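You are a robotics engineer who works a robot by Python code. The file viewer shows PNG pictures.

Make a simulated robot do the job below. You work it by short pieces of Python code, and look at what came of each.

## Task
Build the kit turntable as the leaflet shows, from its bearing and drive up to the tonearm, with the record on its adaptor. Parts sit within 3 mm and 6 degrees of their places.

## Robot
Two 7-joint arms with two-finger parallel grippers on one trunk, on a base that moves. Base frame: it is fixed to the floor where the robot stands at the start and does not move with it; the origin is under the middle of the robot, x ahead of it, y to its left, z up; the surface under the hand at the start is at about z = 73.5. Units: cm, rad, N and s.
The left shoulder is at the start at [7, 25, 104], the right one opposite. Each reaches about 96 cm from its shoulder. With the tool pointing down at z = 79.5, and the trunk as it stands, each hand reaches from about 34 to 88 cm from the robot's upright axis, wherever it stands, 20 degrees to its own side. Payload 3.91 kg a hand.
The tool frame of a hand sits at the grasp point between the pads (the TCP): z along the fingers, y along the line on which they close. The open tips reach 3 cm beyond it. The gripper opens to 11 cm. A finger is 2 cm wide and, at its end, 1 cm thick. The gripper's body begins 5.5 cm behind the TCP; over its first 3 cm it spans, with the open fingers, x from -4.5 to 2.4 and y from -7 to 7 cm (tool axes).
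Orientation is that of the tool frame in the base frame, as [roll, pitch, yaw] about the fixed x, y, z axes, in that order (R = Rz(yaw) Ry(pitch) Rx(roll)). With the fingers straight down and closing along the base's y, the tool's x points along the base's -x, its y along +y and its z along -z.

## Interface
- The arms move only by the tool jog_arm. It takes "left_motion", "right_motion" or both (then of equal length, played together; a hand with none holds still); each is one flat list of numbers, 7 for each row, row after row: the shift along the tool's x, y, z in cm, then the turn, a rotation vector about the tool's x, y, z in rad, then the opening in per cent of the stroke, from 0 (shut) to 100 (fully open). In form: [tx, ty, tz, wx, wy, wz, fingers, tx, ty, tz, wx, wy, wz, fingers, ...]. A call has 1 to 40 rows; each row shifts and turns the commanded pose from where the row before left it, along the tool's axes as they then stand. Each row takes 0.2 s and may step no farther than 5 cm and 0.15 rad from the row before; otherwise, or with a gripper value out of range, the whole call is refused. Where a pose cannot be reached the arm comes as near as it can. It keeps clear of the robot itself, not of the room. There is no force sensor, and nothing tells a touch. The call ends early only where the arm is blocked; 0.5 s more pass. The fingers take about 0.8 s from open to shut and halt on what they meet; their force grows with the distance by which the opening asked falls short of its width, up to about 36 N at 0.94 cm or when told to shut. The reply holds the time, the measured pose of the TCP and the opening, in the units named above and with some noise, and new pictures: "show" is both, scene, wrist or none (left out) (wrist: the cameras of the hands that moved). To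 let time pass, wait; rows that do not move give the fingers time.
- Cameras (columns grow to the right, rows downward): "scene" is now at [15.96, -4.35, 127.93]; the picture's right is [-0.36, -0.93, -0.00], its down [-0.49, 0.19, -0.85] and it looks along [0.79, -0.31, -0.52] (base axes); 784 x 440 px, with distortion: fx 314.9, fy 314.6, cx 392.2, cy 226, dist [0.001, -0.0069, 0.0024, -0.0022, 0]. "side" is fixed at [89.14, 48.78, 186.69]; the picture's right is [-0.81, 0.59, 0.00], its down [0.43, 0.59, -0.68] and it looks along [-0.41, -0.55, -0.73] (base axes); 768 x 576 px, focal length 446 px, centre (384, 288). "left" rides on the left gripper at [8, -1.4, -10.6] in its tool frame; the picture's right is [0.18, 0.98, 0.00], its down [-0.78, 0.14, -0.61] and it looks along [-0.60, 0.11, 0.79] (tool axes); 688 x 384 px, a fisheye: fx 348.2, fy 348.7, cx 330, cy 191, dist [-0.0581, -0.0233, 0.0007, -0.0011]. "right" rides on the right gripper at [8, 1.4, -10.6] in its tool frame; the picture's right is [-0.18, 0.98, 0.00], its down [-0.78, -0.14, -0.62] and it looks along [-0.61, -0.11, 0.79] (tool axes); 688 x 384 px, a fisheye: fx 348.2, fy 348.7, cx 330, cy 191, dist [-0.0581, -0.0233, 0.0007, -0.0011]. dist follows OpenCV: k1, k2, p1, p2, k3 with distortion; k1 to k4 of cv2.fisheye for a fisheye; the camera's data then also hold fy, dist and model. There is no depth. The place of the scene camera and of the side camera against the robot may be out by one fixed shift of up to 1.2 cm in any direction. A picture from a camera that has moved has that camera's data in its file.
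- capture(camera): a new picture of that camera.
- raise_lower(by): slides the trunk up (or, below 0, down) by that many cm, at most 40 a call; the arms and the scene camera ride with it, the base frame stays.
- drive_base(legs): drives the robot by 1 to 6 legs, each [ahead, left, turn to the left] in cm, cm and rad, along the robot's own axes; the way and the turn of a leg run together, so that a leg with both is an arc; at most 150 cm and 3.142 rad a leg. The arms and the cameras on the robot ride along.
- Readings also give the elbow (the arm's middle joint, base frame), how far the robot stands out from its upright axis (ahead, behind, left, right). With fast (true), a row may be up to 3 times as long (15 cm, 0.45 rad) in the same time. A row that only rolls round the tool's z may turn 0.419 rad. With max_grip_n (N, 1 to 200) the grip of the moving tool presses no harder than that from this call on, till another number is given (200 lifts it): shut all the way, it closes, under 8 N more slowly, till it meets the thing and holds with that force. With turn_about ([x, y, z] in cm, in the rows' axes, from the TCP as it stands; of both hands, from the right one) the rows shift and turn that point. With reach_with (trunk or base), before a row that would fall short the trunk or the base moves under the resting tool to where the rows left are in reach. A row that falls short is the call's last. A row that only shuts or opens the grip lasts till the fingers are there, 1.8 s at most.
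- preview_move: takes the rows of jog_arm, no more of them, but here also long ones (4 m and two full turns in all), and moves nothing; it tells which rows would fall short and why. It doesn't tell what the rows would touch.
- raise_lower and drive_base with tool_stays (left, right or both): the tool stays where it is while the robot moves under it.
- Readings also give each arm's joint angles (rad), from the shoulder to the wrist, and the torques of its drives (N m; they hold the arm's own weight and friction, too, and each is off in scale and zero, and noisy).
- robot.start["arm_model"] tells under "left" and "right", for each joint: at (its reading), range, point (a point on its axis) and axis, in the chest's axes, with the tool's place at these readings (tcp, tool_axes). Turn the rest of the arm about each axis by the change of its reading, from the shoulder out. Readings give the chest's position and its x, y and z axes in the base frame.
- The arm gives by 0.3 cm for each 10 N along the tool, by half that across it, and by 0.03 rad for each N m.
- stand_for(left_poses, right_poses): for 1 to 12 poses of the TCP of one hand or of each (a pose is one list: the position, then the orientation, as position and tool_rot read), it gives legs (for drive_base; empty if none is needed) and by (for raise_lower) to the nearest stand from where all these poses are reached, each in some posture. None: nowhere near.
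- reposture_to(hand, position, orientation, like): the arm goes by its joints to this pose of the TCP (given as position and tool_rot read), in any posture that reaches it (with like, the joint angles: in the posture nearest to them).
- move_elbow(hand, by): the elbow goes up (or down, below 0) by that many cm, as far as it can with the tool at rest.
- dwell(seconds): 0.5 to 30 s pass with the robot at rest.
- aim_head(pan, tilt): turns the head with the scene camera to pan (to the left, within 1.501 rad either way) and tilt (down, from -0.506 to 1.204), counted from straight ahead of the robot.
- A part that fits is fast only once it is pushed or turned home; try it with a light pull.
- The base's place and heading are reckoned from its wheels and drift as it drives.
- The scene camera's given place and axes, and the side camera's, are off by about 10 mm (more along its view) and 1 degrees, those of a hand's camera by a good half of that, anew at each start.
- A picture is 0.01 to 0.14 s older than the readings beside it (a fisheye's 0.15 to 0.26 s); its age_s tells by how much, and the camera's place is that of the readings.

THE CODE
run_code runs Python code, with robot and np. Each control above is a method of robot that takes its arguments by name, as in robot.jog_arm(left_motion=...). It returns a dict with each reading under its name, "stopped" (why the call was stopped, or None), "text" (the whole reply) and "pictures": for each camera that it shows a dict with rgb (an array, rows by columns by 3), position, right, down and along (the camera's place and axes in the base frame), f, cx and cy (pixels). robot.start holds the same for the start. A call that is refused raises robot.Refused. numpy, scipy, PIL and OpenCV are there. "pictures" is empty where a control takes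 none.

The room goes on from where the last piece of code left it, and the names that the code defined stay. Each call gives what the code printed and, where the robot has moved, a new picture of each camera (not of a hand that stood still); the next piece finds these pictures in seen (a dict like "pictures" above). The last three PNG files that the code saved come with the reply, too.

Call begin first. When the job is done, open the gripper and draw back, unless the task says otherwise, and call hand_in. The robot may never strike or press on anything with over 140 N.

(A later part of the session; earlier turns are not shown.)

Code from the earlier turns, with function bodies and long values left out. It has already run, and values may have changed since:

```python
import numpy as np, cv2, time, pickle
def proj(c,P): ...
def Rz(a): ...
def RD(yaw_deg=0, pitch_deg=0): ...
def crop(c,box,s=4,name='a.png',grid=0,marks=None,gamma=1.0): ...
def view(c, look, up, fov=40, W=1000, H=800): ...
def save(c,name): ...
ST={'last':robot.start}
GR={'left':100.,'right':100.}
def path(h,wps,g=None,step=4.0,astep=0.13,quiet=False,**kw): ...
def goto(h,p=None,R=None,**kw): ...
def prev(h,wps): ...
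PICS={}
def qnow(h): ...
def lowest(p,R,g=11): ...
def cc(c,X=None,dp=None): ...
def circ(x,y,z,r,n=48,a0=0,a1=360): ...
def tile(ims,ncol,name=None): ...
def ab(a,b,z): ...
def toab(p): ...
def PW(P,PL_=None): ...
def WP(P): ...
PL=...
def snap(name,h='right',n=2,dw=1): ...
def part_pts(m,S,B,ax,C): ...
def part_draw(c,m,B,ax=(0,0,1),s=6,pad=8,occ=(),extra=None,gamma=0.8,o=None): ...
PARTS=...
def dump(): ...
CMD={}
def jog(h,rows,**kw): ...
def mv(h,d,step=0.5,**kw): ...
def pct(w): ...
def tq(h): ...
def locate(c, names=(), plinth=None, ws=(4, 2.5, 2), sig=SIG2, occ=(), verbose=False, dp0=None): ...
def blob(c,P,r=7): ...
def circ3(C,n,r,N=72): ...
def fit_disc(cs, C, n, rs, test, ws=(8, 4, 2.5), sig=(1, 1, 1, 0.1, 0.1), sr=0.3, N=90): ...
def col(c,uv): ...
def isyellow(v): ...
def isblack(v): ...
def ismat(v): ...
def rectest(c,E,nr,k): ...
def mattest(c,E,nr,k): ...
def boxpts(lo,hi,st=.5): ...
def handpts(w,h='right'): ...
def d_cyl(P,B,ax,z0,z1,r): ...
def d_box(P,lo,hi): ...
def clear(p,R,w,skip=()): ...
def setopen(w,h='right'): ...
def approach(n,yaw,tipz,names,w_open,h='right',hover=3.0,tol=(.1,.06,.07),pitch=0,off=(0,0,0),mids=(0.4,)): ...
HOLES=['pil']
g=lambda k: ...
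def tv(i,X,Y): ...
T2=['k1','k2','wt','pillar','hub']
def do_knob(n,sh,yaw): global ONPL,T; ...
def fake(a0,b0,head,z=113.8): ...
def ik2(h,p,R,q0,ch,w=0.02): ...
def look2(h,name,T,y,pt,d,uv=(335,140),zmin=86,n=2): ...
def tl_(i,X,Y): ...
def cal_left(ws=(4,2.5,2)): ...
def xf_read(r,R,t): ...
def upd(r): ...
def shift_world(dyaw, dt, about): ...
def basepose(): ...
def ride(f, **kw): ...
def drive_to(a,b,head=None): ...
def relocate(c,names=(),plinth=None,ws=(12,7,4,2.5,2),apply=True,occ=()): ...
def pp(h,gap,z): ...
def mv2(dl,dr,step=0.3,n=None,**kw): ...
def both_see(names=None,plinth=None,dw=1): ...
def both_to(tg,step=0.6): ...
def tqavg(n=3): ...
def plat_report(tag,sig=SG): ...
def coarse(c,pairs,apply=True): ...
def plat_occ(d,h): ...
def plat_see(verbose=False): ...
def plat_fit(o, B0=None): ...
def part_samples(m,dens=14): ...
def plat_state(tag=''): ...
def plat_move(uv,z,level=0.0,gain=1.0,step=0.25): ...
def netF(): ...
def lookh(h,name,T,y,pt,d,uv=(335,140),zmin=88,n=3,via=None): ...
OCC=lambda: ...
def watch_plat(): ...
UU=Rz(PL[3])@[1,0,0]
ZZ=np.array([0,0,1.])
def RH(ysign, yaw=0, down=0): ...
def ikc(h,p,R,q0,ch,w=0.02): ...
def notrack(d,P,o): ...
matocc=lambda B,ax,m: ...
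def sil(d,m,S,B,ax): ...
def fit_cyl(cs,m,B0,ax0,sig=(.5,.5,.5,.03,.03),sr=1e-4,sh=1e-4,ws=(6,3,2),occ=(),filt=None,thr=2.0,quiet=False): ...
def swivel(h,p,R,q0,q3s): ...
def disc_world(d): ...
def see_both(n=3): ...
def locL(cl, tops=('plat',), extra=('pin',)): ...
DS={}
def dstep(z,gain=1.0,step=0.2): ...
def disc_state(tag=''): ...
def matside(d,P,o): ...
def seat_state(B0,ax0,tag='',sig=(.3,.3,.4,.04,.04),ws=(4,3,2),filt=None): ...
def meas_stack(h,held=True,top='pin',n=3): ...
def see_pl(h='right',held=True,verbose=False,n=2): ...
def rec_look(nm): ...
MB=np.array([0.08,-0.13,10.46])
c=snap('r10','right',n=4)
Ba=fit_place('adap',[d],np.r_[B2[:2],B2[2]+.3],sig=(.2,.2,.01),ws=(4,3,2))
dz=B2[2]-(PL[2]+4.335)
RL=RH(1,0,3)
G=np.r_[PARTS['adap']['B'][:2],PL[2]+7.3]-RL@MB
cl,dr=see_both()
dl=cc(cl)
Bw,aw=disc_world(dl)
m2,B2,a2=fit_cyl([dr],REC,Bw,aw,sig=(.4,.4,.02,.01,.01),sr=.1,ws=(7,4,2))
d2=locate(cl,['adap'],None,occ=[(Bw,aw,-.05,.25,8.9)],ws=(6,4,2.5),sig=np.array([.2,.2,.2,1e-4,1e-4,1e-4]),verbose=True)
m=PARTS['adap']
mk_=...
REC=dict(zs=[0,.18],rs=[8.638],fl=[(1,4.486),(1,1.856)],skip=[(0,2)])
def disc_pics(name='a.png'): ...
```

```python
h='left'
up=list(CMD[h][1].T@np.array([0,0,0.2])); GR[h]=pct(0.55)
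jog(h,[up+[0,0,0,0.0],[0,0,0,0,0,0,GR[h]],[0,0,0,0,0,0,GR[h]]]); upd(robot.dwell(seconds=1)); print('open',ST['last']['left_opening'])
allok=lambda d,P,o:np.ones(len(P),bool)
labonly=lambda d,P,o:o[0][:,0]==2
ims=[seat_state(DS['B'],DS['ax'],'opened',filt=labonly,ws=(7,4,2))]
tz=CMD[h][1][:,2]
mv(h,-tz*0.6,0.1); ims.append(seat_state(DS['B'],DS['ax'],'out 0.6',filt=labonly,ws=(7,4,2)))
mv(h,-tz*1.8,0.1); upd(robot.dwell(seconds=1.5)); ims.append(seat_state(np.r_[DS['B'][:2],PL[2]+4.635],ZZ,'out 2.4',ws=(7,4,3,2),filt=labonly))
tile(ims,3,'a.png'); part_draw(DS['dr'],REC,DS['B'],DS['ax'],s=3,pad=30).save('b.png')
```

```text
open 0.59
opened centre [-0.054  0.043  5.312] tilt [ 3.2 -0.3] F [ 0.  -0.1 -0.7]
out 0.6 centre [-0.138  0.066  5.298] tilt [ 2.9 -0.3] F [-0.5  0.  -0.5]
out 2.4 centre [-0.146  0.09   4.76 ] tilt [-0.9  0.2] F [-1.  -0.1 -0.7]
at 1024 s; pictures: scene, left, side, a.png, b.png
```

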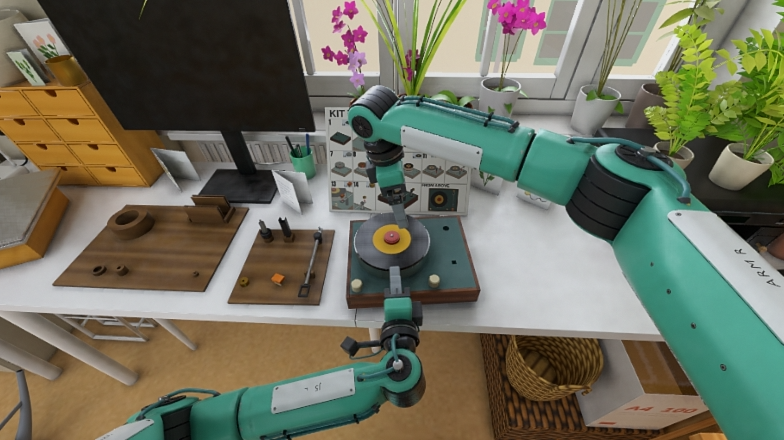

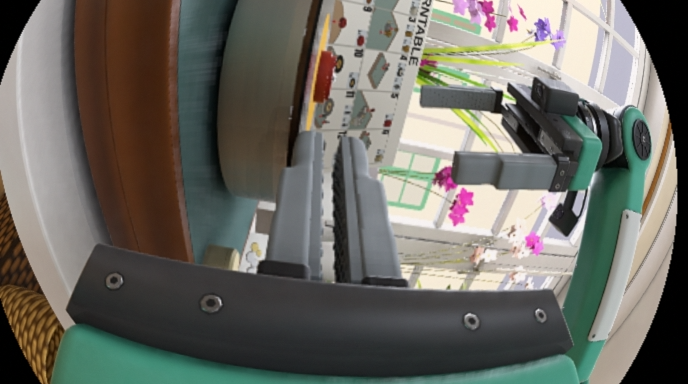

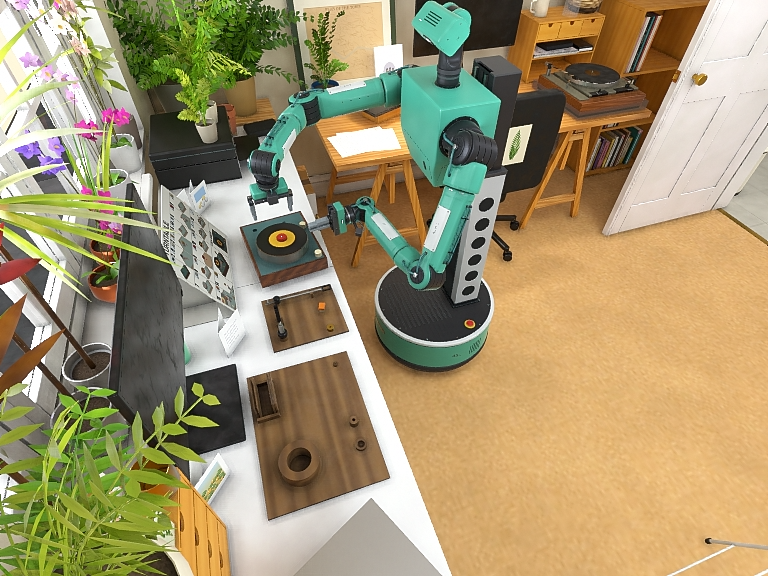

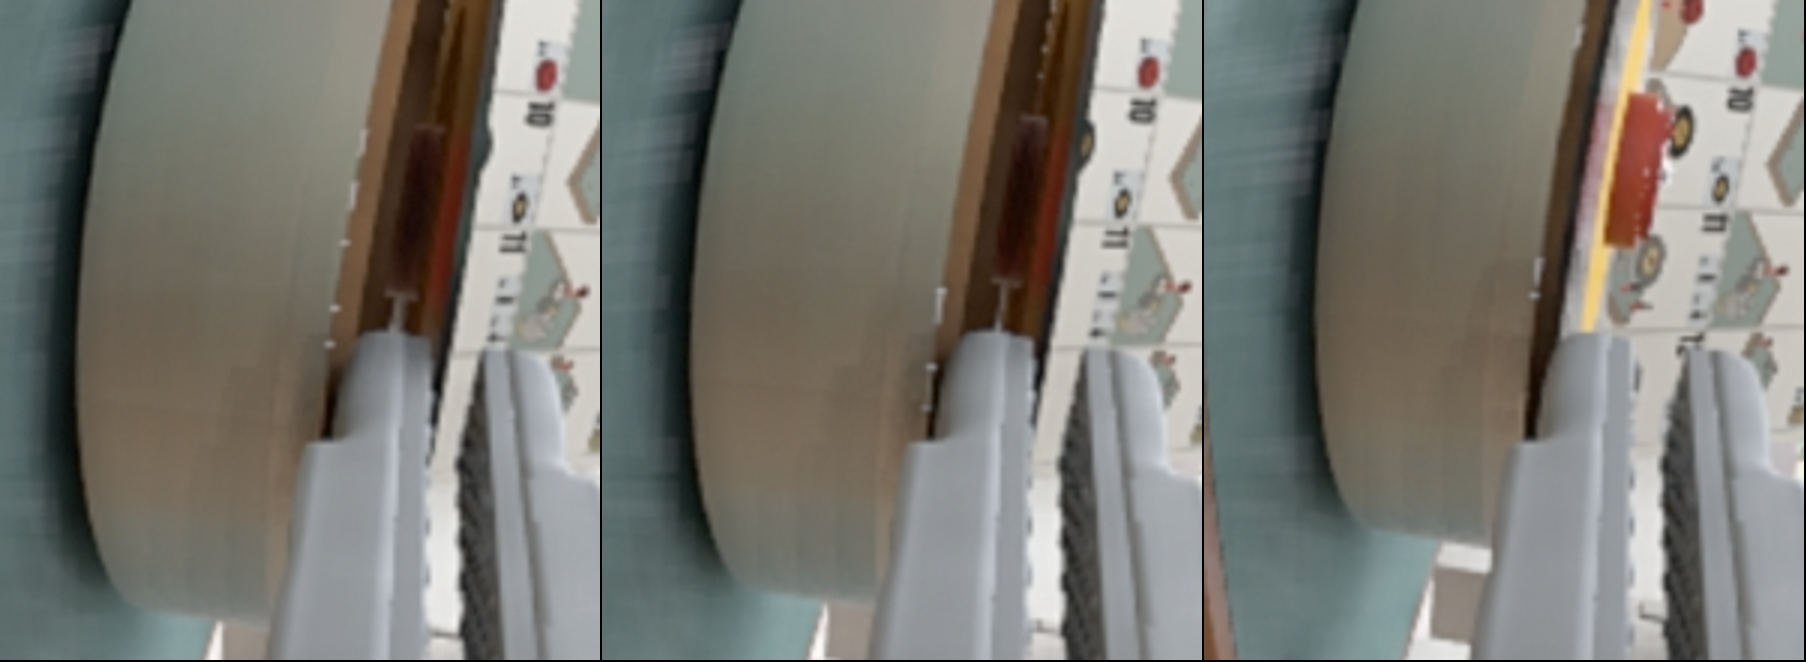

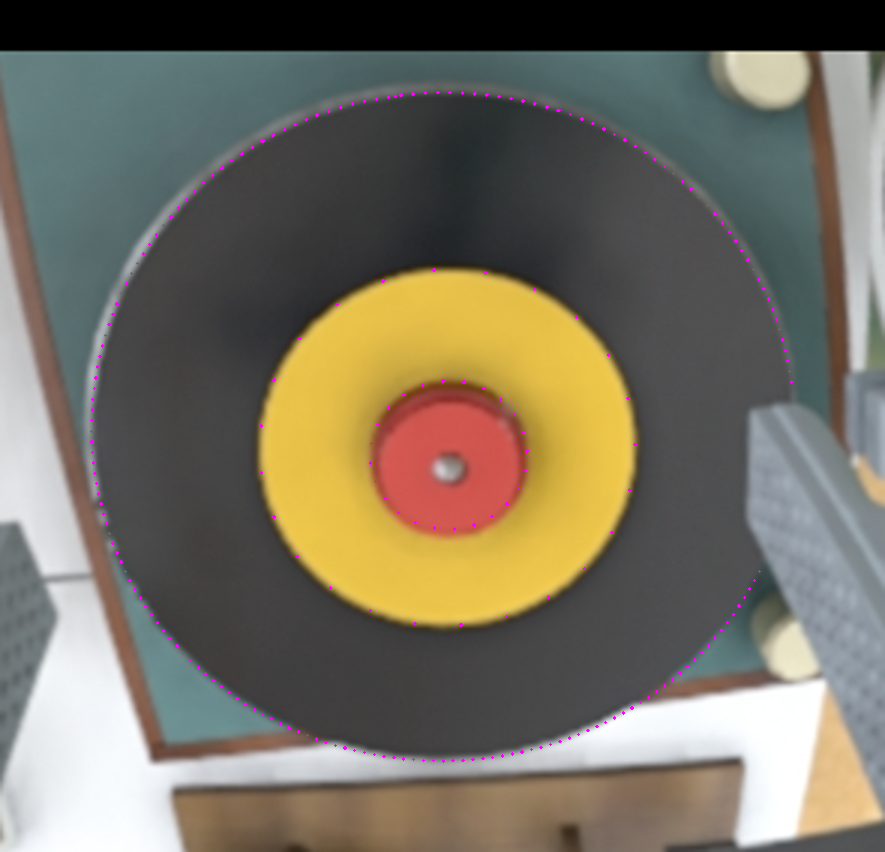

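```python
mv(h,-tz*5,0.7)
PARTS['rec']=dict(REC,B=np.r_[DS['B'][:2],PL[2]+4.635],fl=[(1,4.486)]); dump()
for k in ['leafM1','leafM2','leafB0','leafB1','leafB2']:
    print(k,PICS[k]['rgb'].shape)
tile([crop(PICS[k],(100,0,600,300),2,None) for k in ['leafM2','leafB0']],1,'a.png'); tile([crop(PICS[k],(100,0,600,300),2,None) for k in ['leafB1','leafB2']],1,'b.png');
```

```text
leafM1 (384, 688, 3)
leafM2 (384, 688, 3)
leafB0 (384, 688, 3)
leafB1 (384, 688, 3)
leafB2 (384, 688, 3)
at 1026 s; pictures: scene, left, side, a.png, b.png
```

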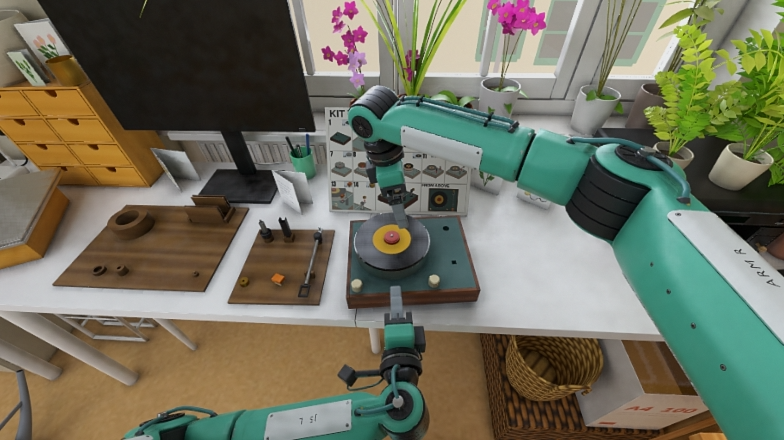

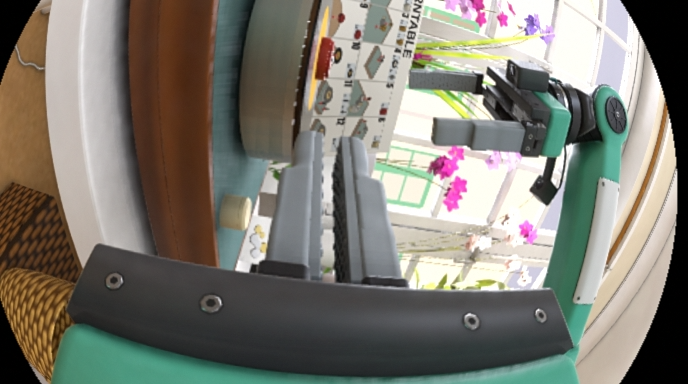

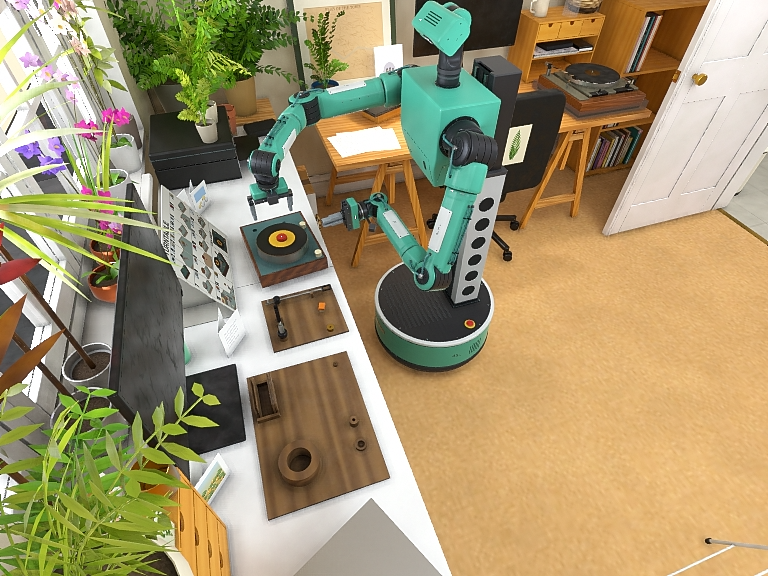

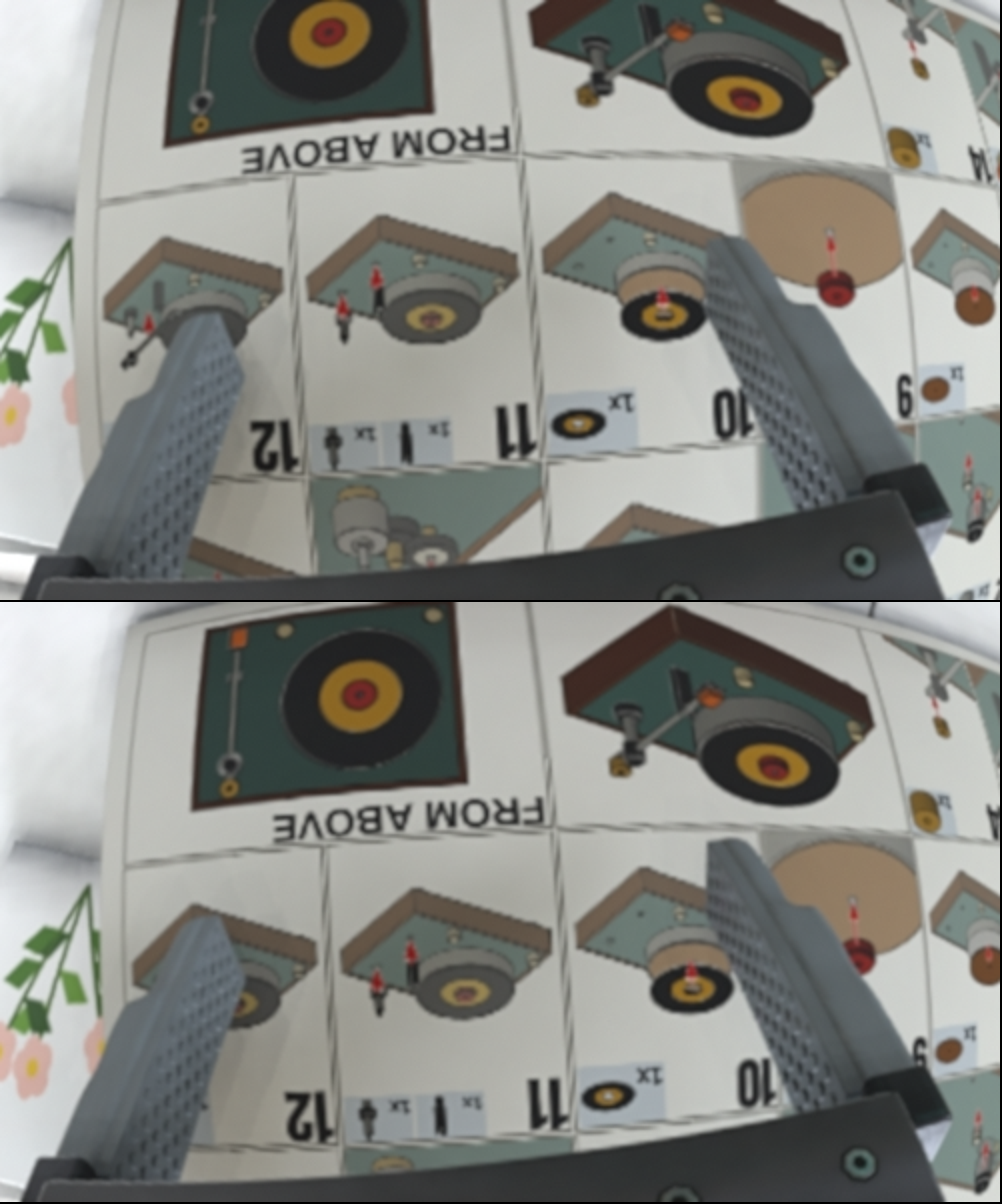

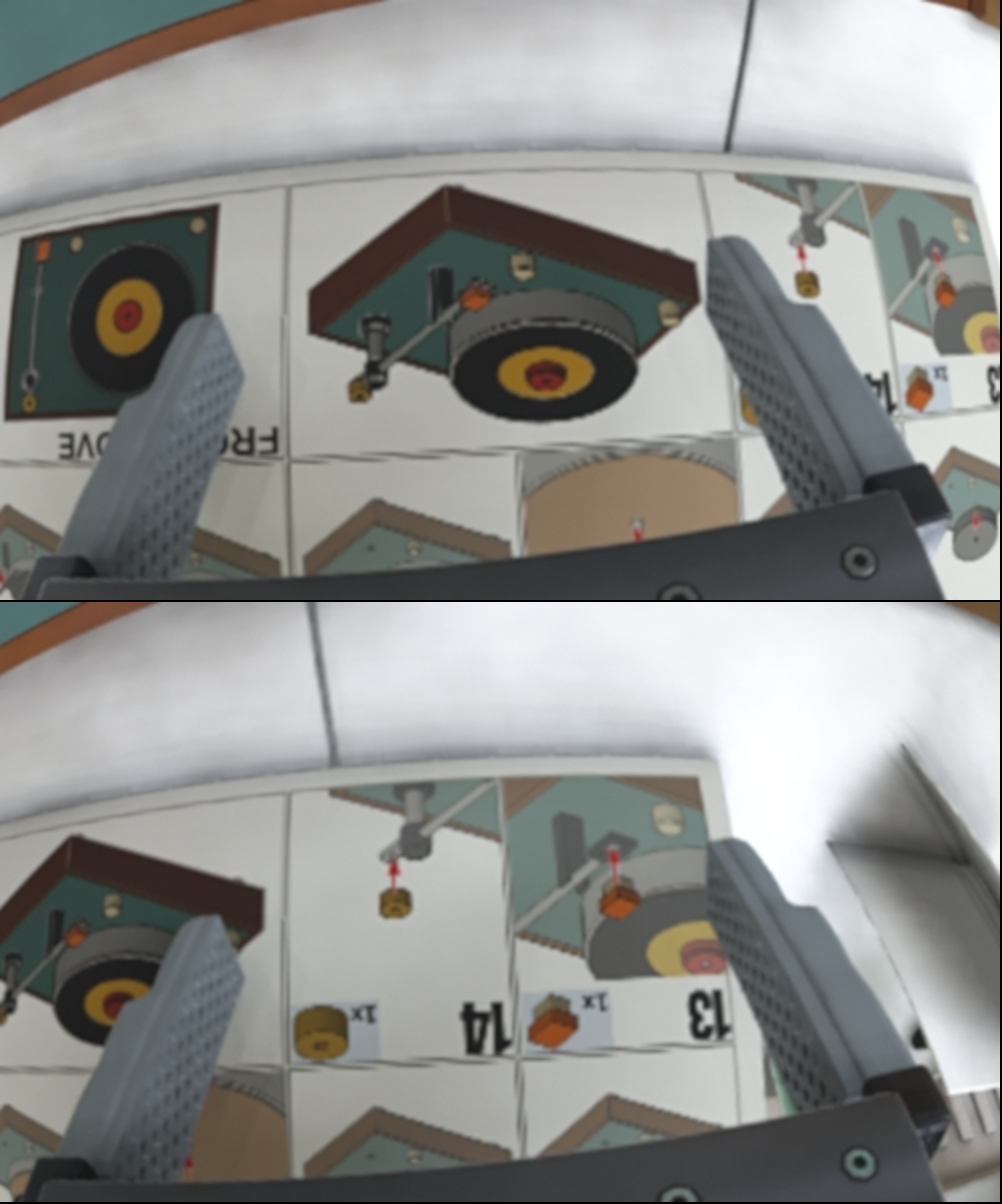

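```python
path('right',[(PW([0,-14,22]),RD(79,-5)),(ab(56,-80,106),RD(40,0))],step=3,quiet=True)
p1=ab(42.5,-52,86); R1=RH(1,-6.5,8)
wps=[(p1,R1),(ab(43,-29,81.5),R1)]
prev('left',wps); path('left',wps,step=2.5); setopen(6,'left')
c=snap('s0','left',n=4); print(qnow('left'),toab(np.array(ST['last']['left_elbow'])))
d=locate(c,T2,None,ws=(6,4,2.5,2),sig=np.array([.25,.25,.12,.002,.002,.002]),verbose=True)
v=view(d,ab(62,-26,77),ZZ,fov=48,W=1500,H=900); save(v,'a.png')
```

```text
every row is in reach
left at [ 32.406 -40.55   81.38 ] err [ 0.116  0.038 -0.12 ] deg [-0.28  0.06 -0.06] open 0.59
left opening 6.0 at [ 32.487 -40.523  81.45 ]
[ 0.246  1.072 -1.307  2.199 -1.038 -1.218  0.326] [12.041  3.151 98.37 ]
  locate dp [-0.27   0.104 -0.131] [-0.06 -0.04  0.  ] med 1.11 [90] []
at 1034 s; pictures: scene, right, left, side, a.png
```

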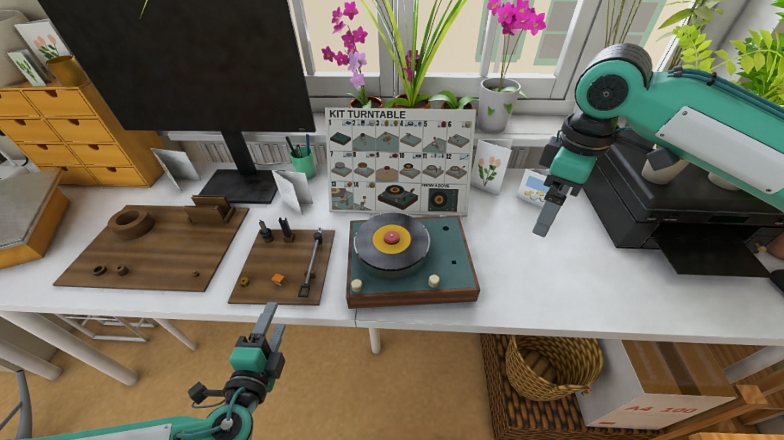

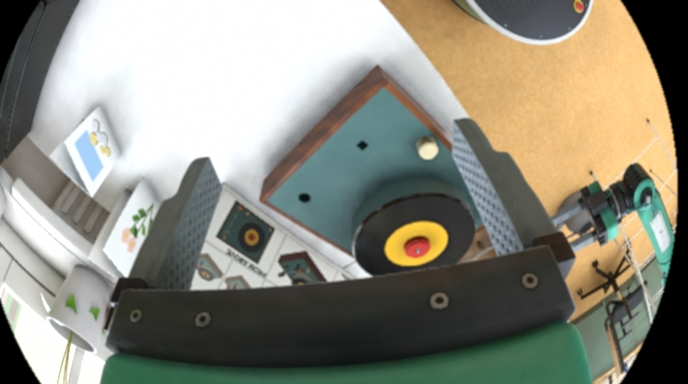

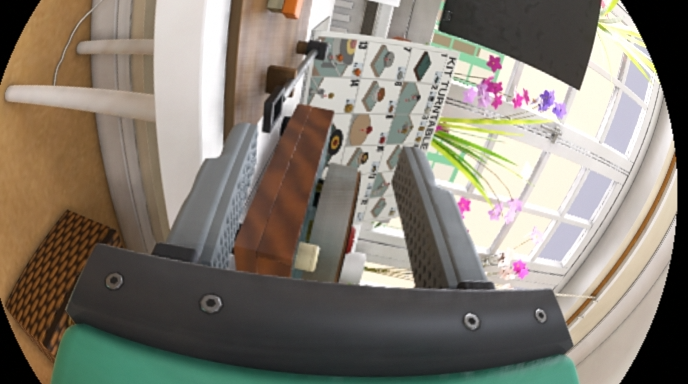

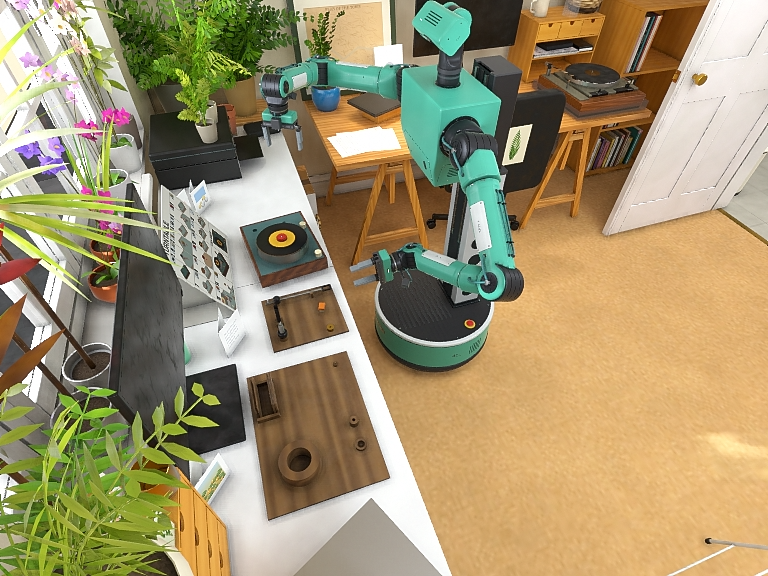

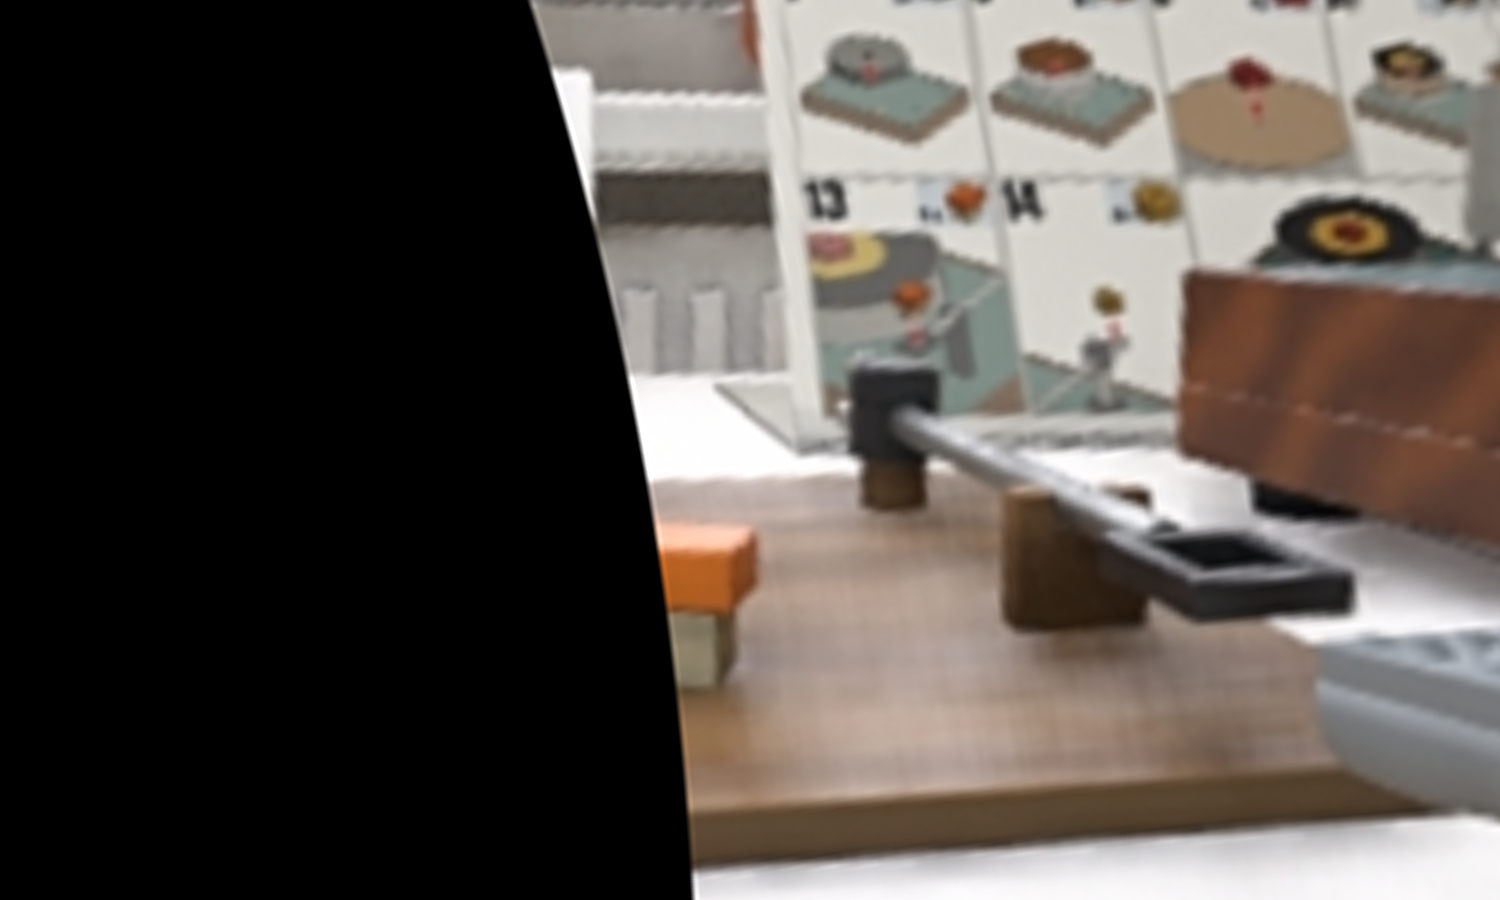

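```python
ims=[]
for nm,p,R in [('s1',ab(47,-19,82.5),R1),('s2',ab(52,-17,84.5),RH(1,-16,18))]:
    print(lowest(p,R,6)); goto('left',p,R,step=2); c=snap(nm,'left',n=4)
    d=locate(c,T2,None,ws=(6,4,2.5,2),sig=np.array([.25,.25,.12,.002,.002,.002]),verbose=True)
    save(view(d,ab(63,-26,77),ZZ,fov=52,W=1500,H=800),nm+'.png')
```

```text
76.33357557408937
left at [ 39.13  -32.266  82.36 ] err [ 0.019 -0.012 -0.14 ] deg [-0.26  0.12 -0.06] open 6.0
  locate dp [-0.228 -0.003 -0.046] [-0.04  0.14  0.21] med 0.77 [84, 173, 91] []
79.54219785499613
left at [ 44.421 -31.709  84.4  ] err [-0.06   0.141 -0.1  ] deg [-0.1   0.05  0.21] open 6.0
  locate dp [-0.136 -0.099 -0.01 ] [0.08 0.07 0.02] med 0.6 [93, 144, 90] []
at 1038 s; pictures: scene, left, side, s1.png, s2.png
```

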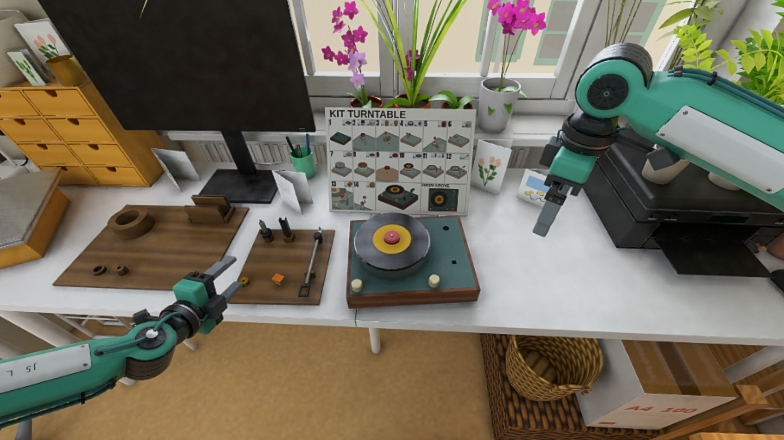

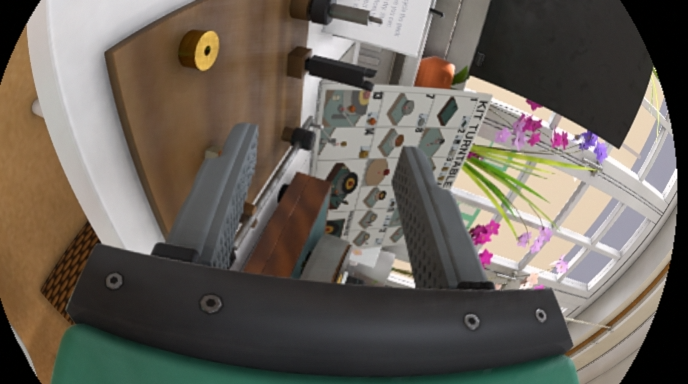

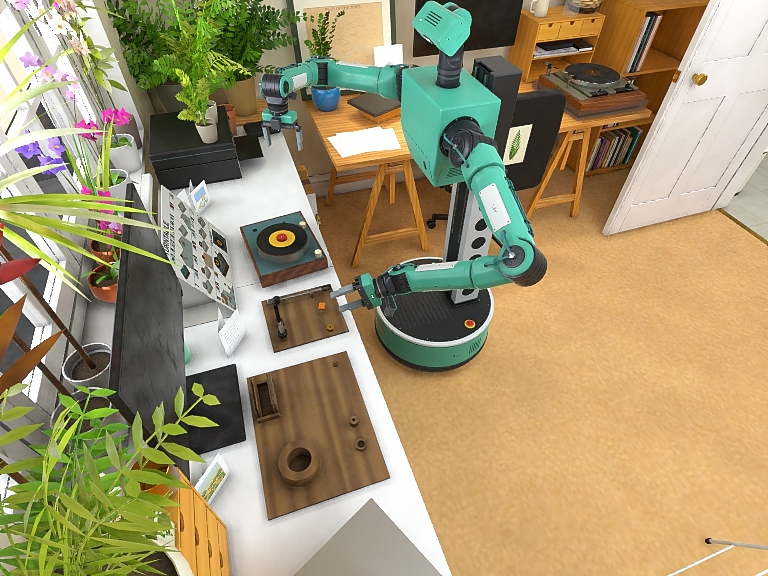

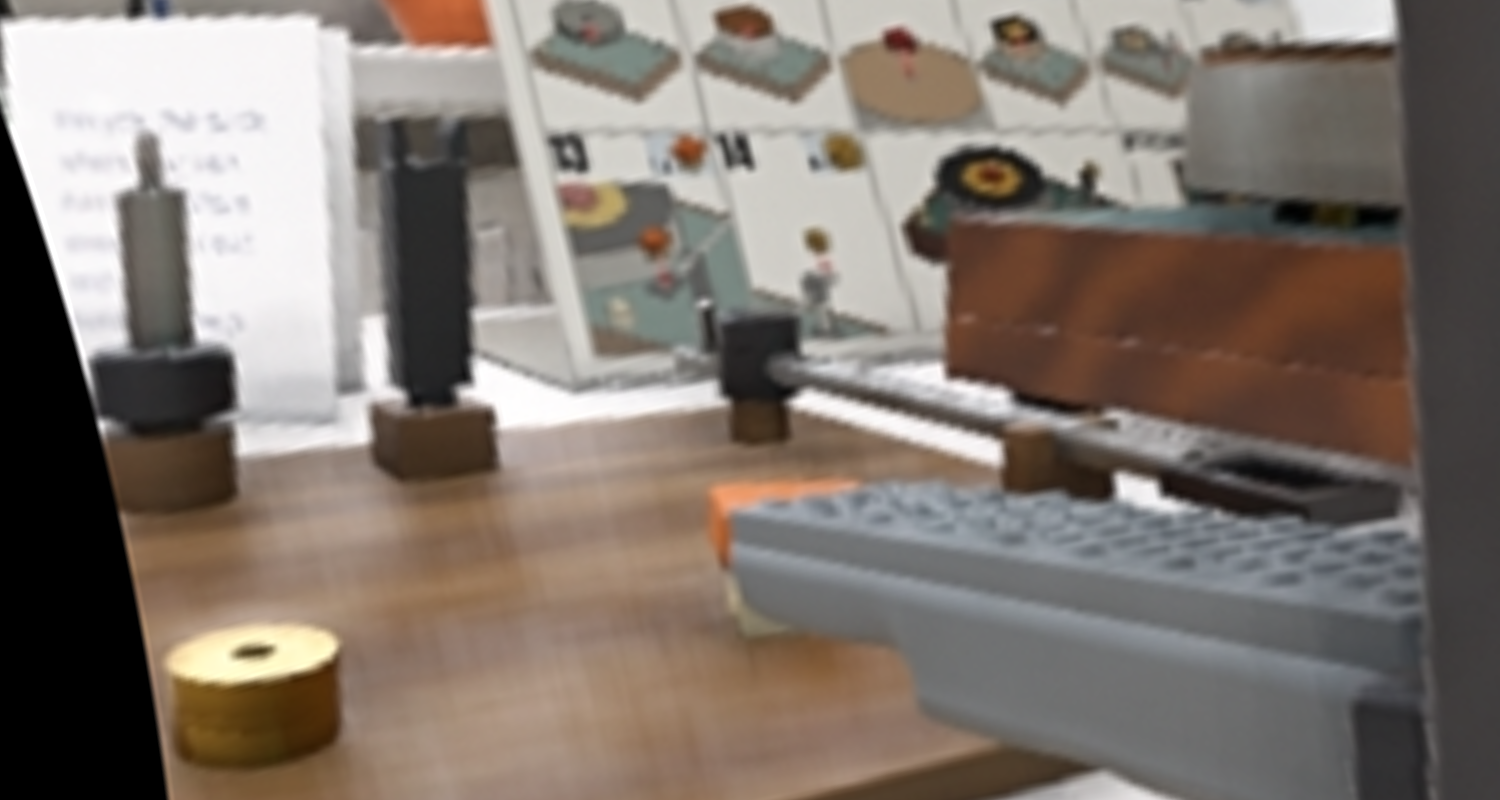

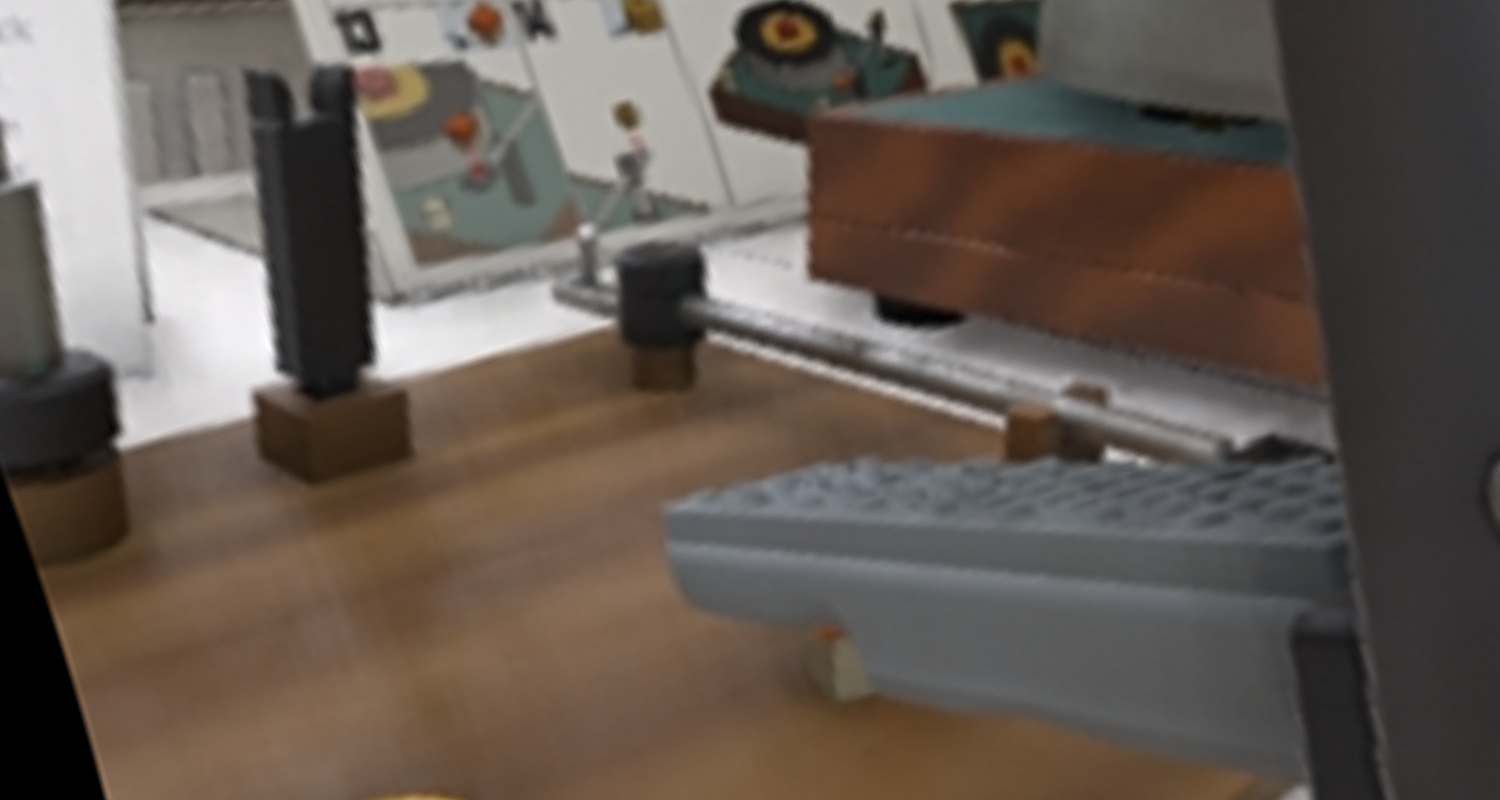

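```python
setopen(0.6,'left'); c=snap('s3','left',n=4); d=locate(c,T2,None,ws=(6,4,2.5,2),sig=np.array([.25,.25,.12,.002,.002,.002]),verbose=True)
save(view(d,ab(58,-26,75.5),ZZ,fov=34,W=1400,H=800),'a.png')
wps=[(ab(52,-17,96),RH(1,-16,18)),(ab(58,-22,102),RD(-107.5,0))]
prev('left',wps); path('left',wps,step=2.5,astep=.09); print(qnow('left'),toab(np.array(ST['last']['left_elbow'])))
```

```text
left opening 0.53 at [ 44.431 -31.729  84.37 ]
  locate dp [-0.191 -0.185  0.05 ] [0.87 0.04 0.14] med 0.66 [93, 145, 11] []
every row is in reach
left at [ 48.641 -38.52  102.08 ] err [-0.059 -0.098  0.08 ] deg [-0.25  0.17  0.05] open 0.53
[ 1.237  0.963 -1.059  1.775  1.429 -1.829 -0.822] [ 29.763   0.86  111.81 ]
at 1044 s; pictures: scene, left, side, a.png
```

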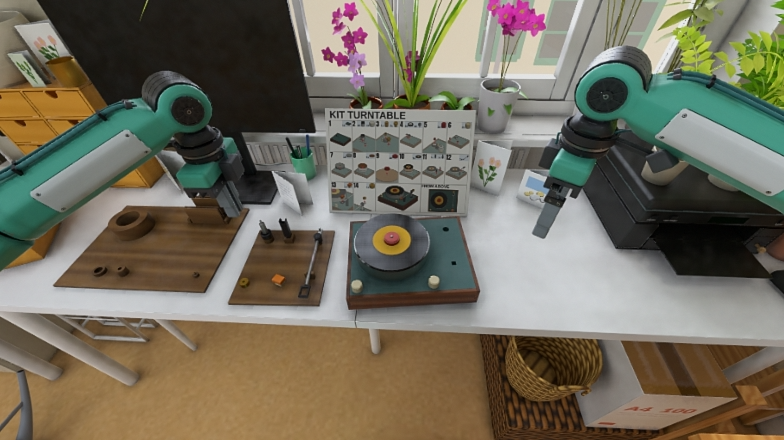

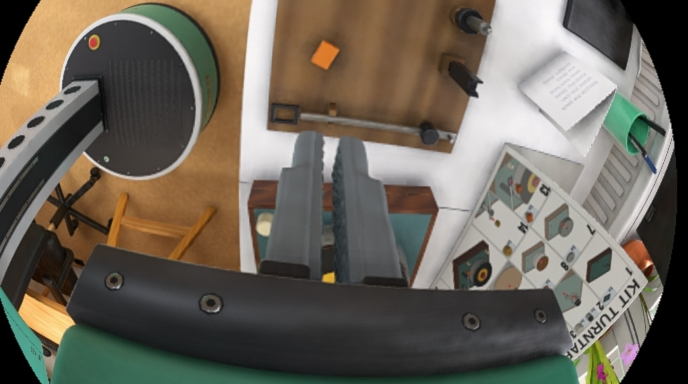

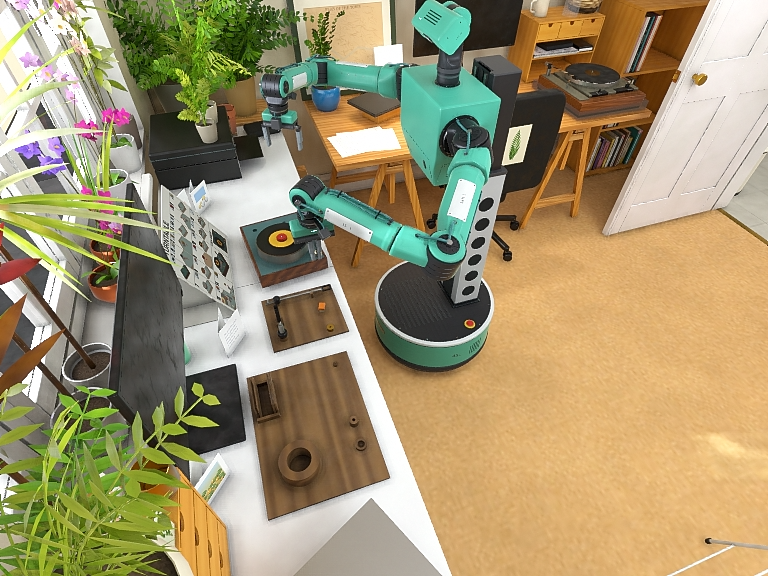

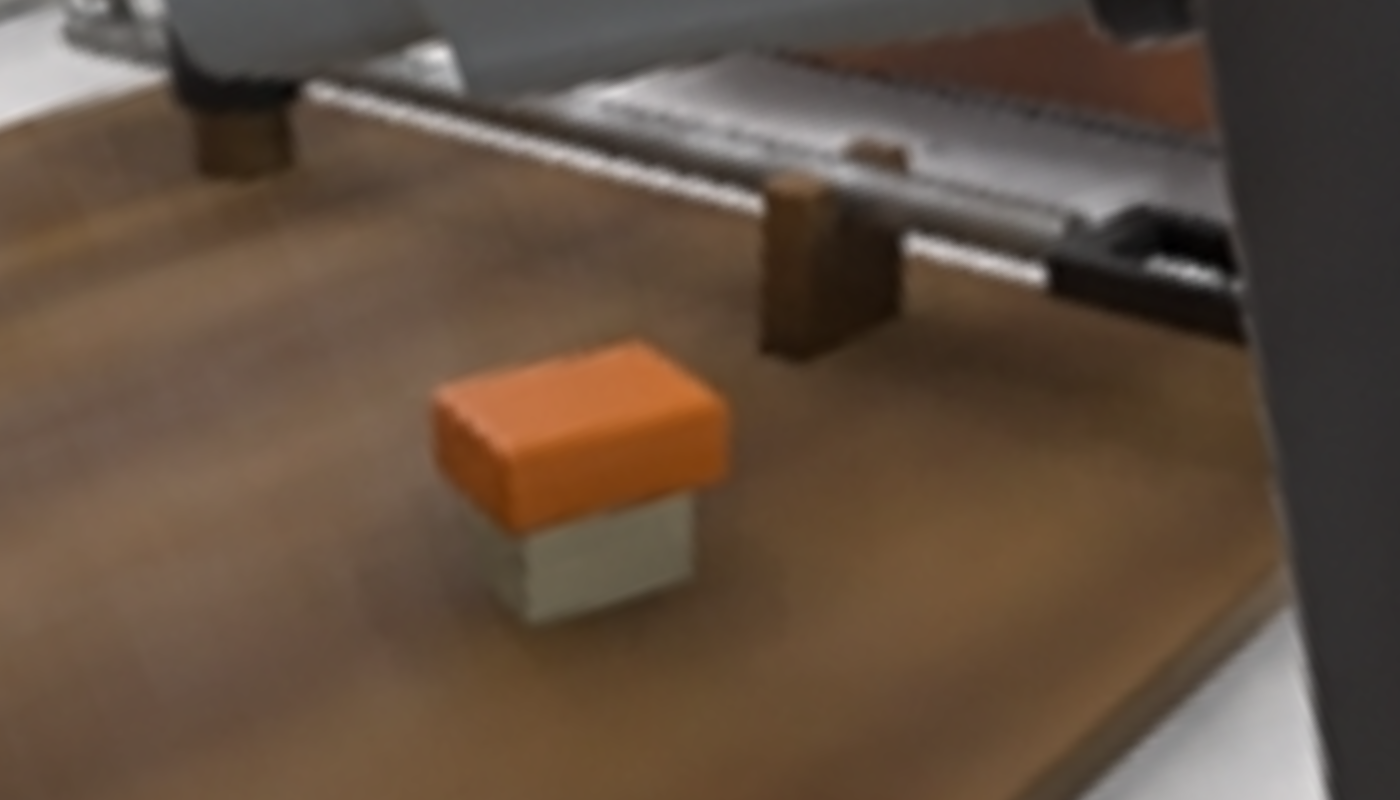

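```python
for k in('tp','tR','dp'): PICS['s3'][k]=PICS['s2'][k].copy()
goto('right',ab(50,-84,106),RD(40,0),quiet=True)
r=drive_to(6,-55); setopen(11,'left')
path('left',[(ab(66,-45,101),RD(-101,0)),(PW([0,-9,17]),RD(-101,0))],step=3)
c=snap('q0','left',n=3); d=relocate(c,['k1','k2'],HOLES,occ=OCC(),ws=(8,5,3,2))
c=snap('q0','left',n=3); d=locate(c,['k1','k2'],HOLES,occ=OCC(),verbose=True)
path('left',[(PW([0,0,20]),RD(-101,0)),(ab(66,-24,96),RD(-107.5,0))],step=3)
for nm,T_,y,pt,dd in [('q1',ab(66,-27,76),-107.5,0,24),('q2',ab(71,-22.5,79),-107.5,0,21),('q3',ab(71,-24,79),-50,10,22),('q4',ab(56,-28,76),-107.5,0,19),('q5',ab(56,-28,76),-17.5,0,19),('q6',ab(62,-28,76),-17.5,10,24)]:
    c=lookh('left',nm,T_,y,pt,dd,uv=(325,120),zmin=85.5 if nm not in('q4','q5') else 80)
    if c is not None: locate(c,T2,None,ws=(6,4,2.5,2),sig=np.array([.2,.2,.1,.002,.002,.002]),verbose=True)
tile([crop(PICS[k],(130,0,560,290),1,None) for k in('q1','q2','q3','q4','q5','q6')],3,'a.png');
```

```text
base ab [  5.59 -54.3 ] heading -17.29 chest z 118.95 [('right', array([-0.23, -0.98, -0.14])), ('left', array([ 0.02, -1.09, -0.09]))]
left opening 10.99 at [ 54.968 -39.028 102.02 ]
left at [ 44.669 -78.862  96.51 ] err [-0.106 -1.072 -0.137] deg [-0.03 -0.15 -0.09] open 10.99
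  locate dp [ 0.175 -0.106  0.021] [ 0.04 -0.03  0.12] med 0.23 [92] [('pil', 32), ('f', 11), ('b', 21), ('r', 37)]
  locate dp [ 0.001 -0.01   0.021] [ 0.02 -0.02 -0.  ] med 0.24 [92] [('pil', 32), ('f', 11), ('b', 21), ('r', 37)]
left at [ 55.817 -43.198  96.14 ] err [ 0.088 -0.462  0.14 ] deg [-0.06 -0.02 -0.12] open 10.99
q1 [ 65.8 -23.8  88.9] [ 1.176  0.901 -1.302  1.696  1.323 -1.552 -0.81 ]
  locate dp [-0.087 -0.038  0.007] [-0.03 -0.27 -0.06] med 0.63 [92, 90] []
q2 [ 70.9 -20.8  88.6] [ 1.211  0.845 -1.309  1.487  1.335 -1.532 -0.962]
  locate dp [ 0.054 -0.09  -0.034] [-0.23 -0.03 -0.07] med 0.71 [19, 172, 91] []
q3 [ 67.5 -21.9  88.8] [ 1.079  0.963 -1.189  1.705  1.278 -1.396  0.113]
  locate dp [-0.019  0.071  0.082] [-0.09 -0.04  0.15] med 0.67 [192, 90] []
q4 [ 56.2 -27.   83.4] [ 1.051  0.983 -1.374  1.967  1.215 -1.454 -0.595]
  locate dp [-0.108  0.043 -0.053] [ 0.23 -0.03 -0.16] med 0.9 [51, 64] []
q5 [ 55.3 -27.9  83.2] [ 0.923  0.953 -1.229  1.988  1.162 -1.532  0.972]
  locate dp [-0.048  0.012 -0.031] [-0.  0.  0.] med 0.38 [81] []
q6 [ 55.7 -28.5  88.7] [ 0.962  0.997 -1.182  2.129  1.077 -1.534  1.052]
  locate dp [-0.157 -0.017 -0.048] [ 0.12 -0.13  0.01] med 0.47 [93, 188, 87] []
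at 1071 s; pictures: scene, right, left, side, a.png
```

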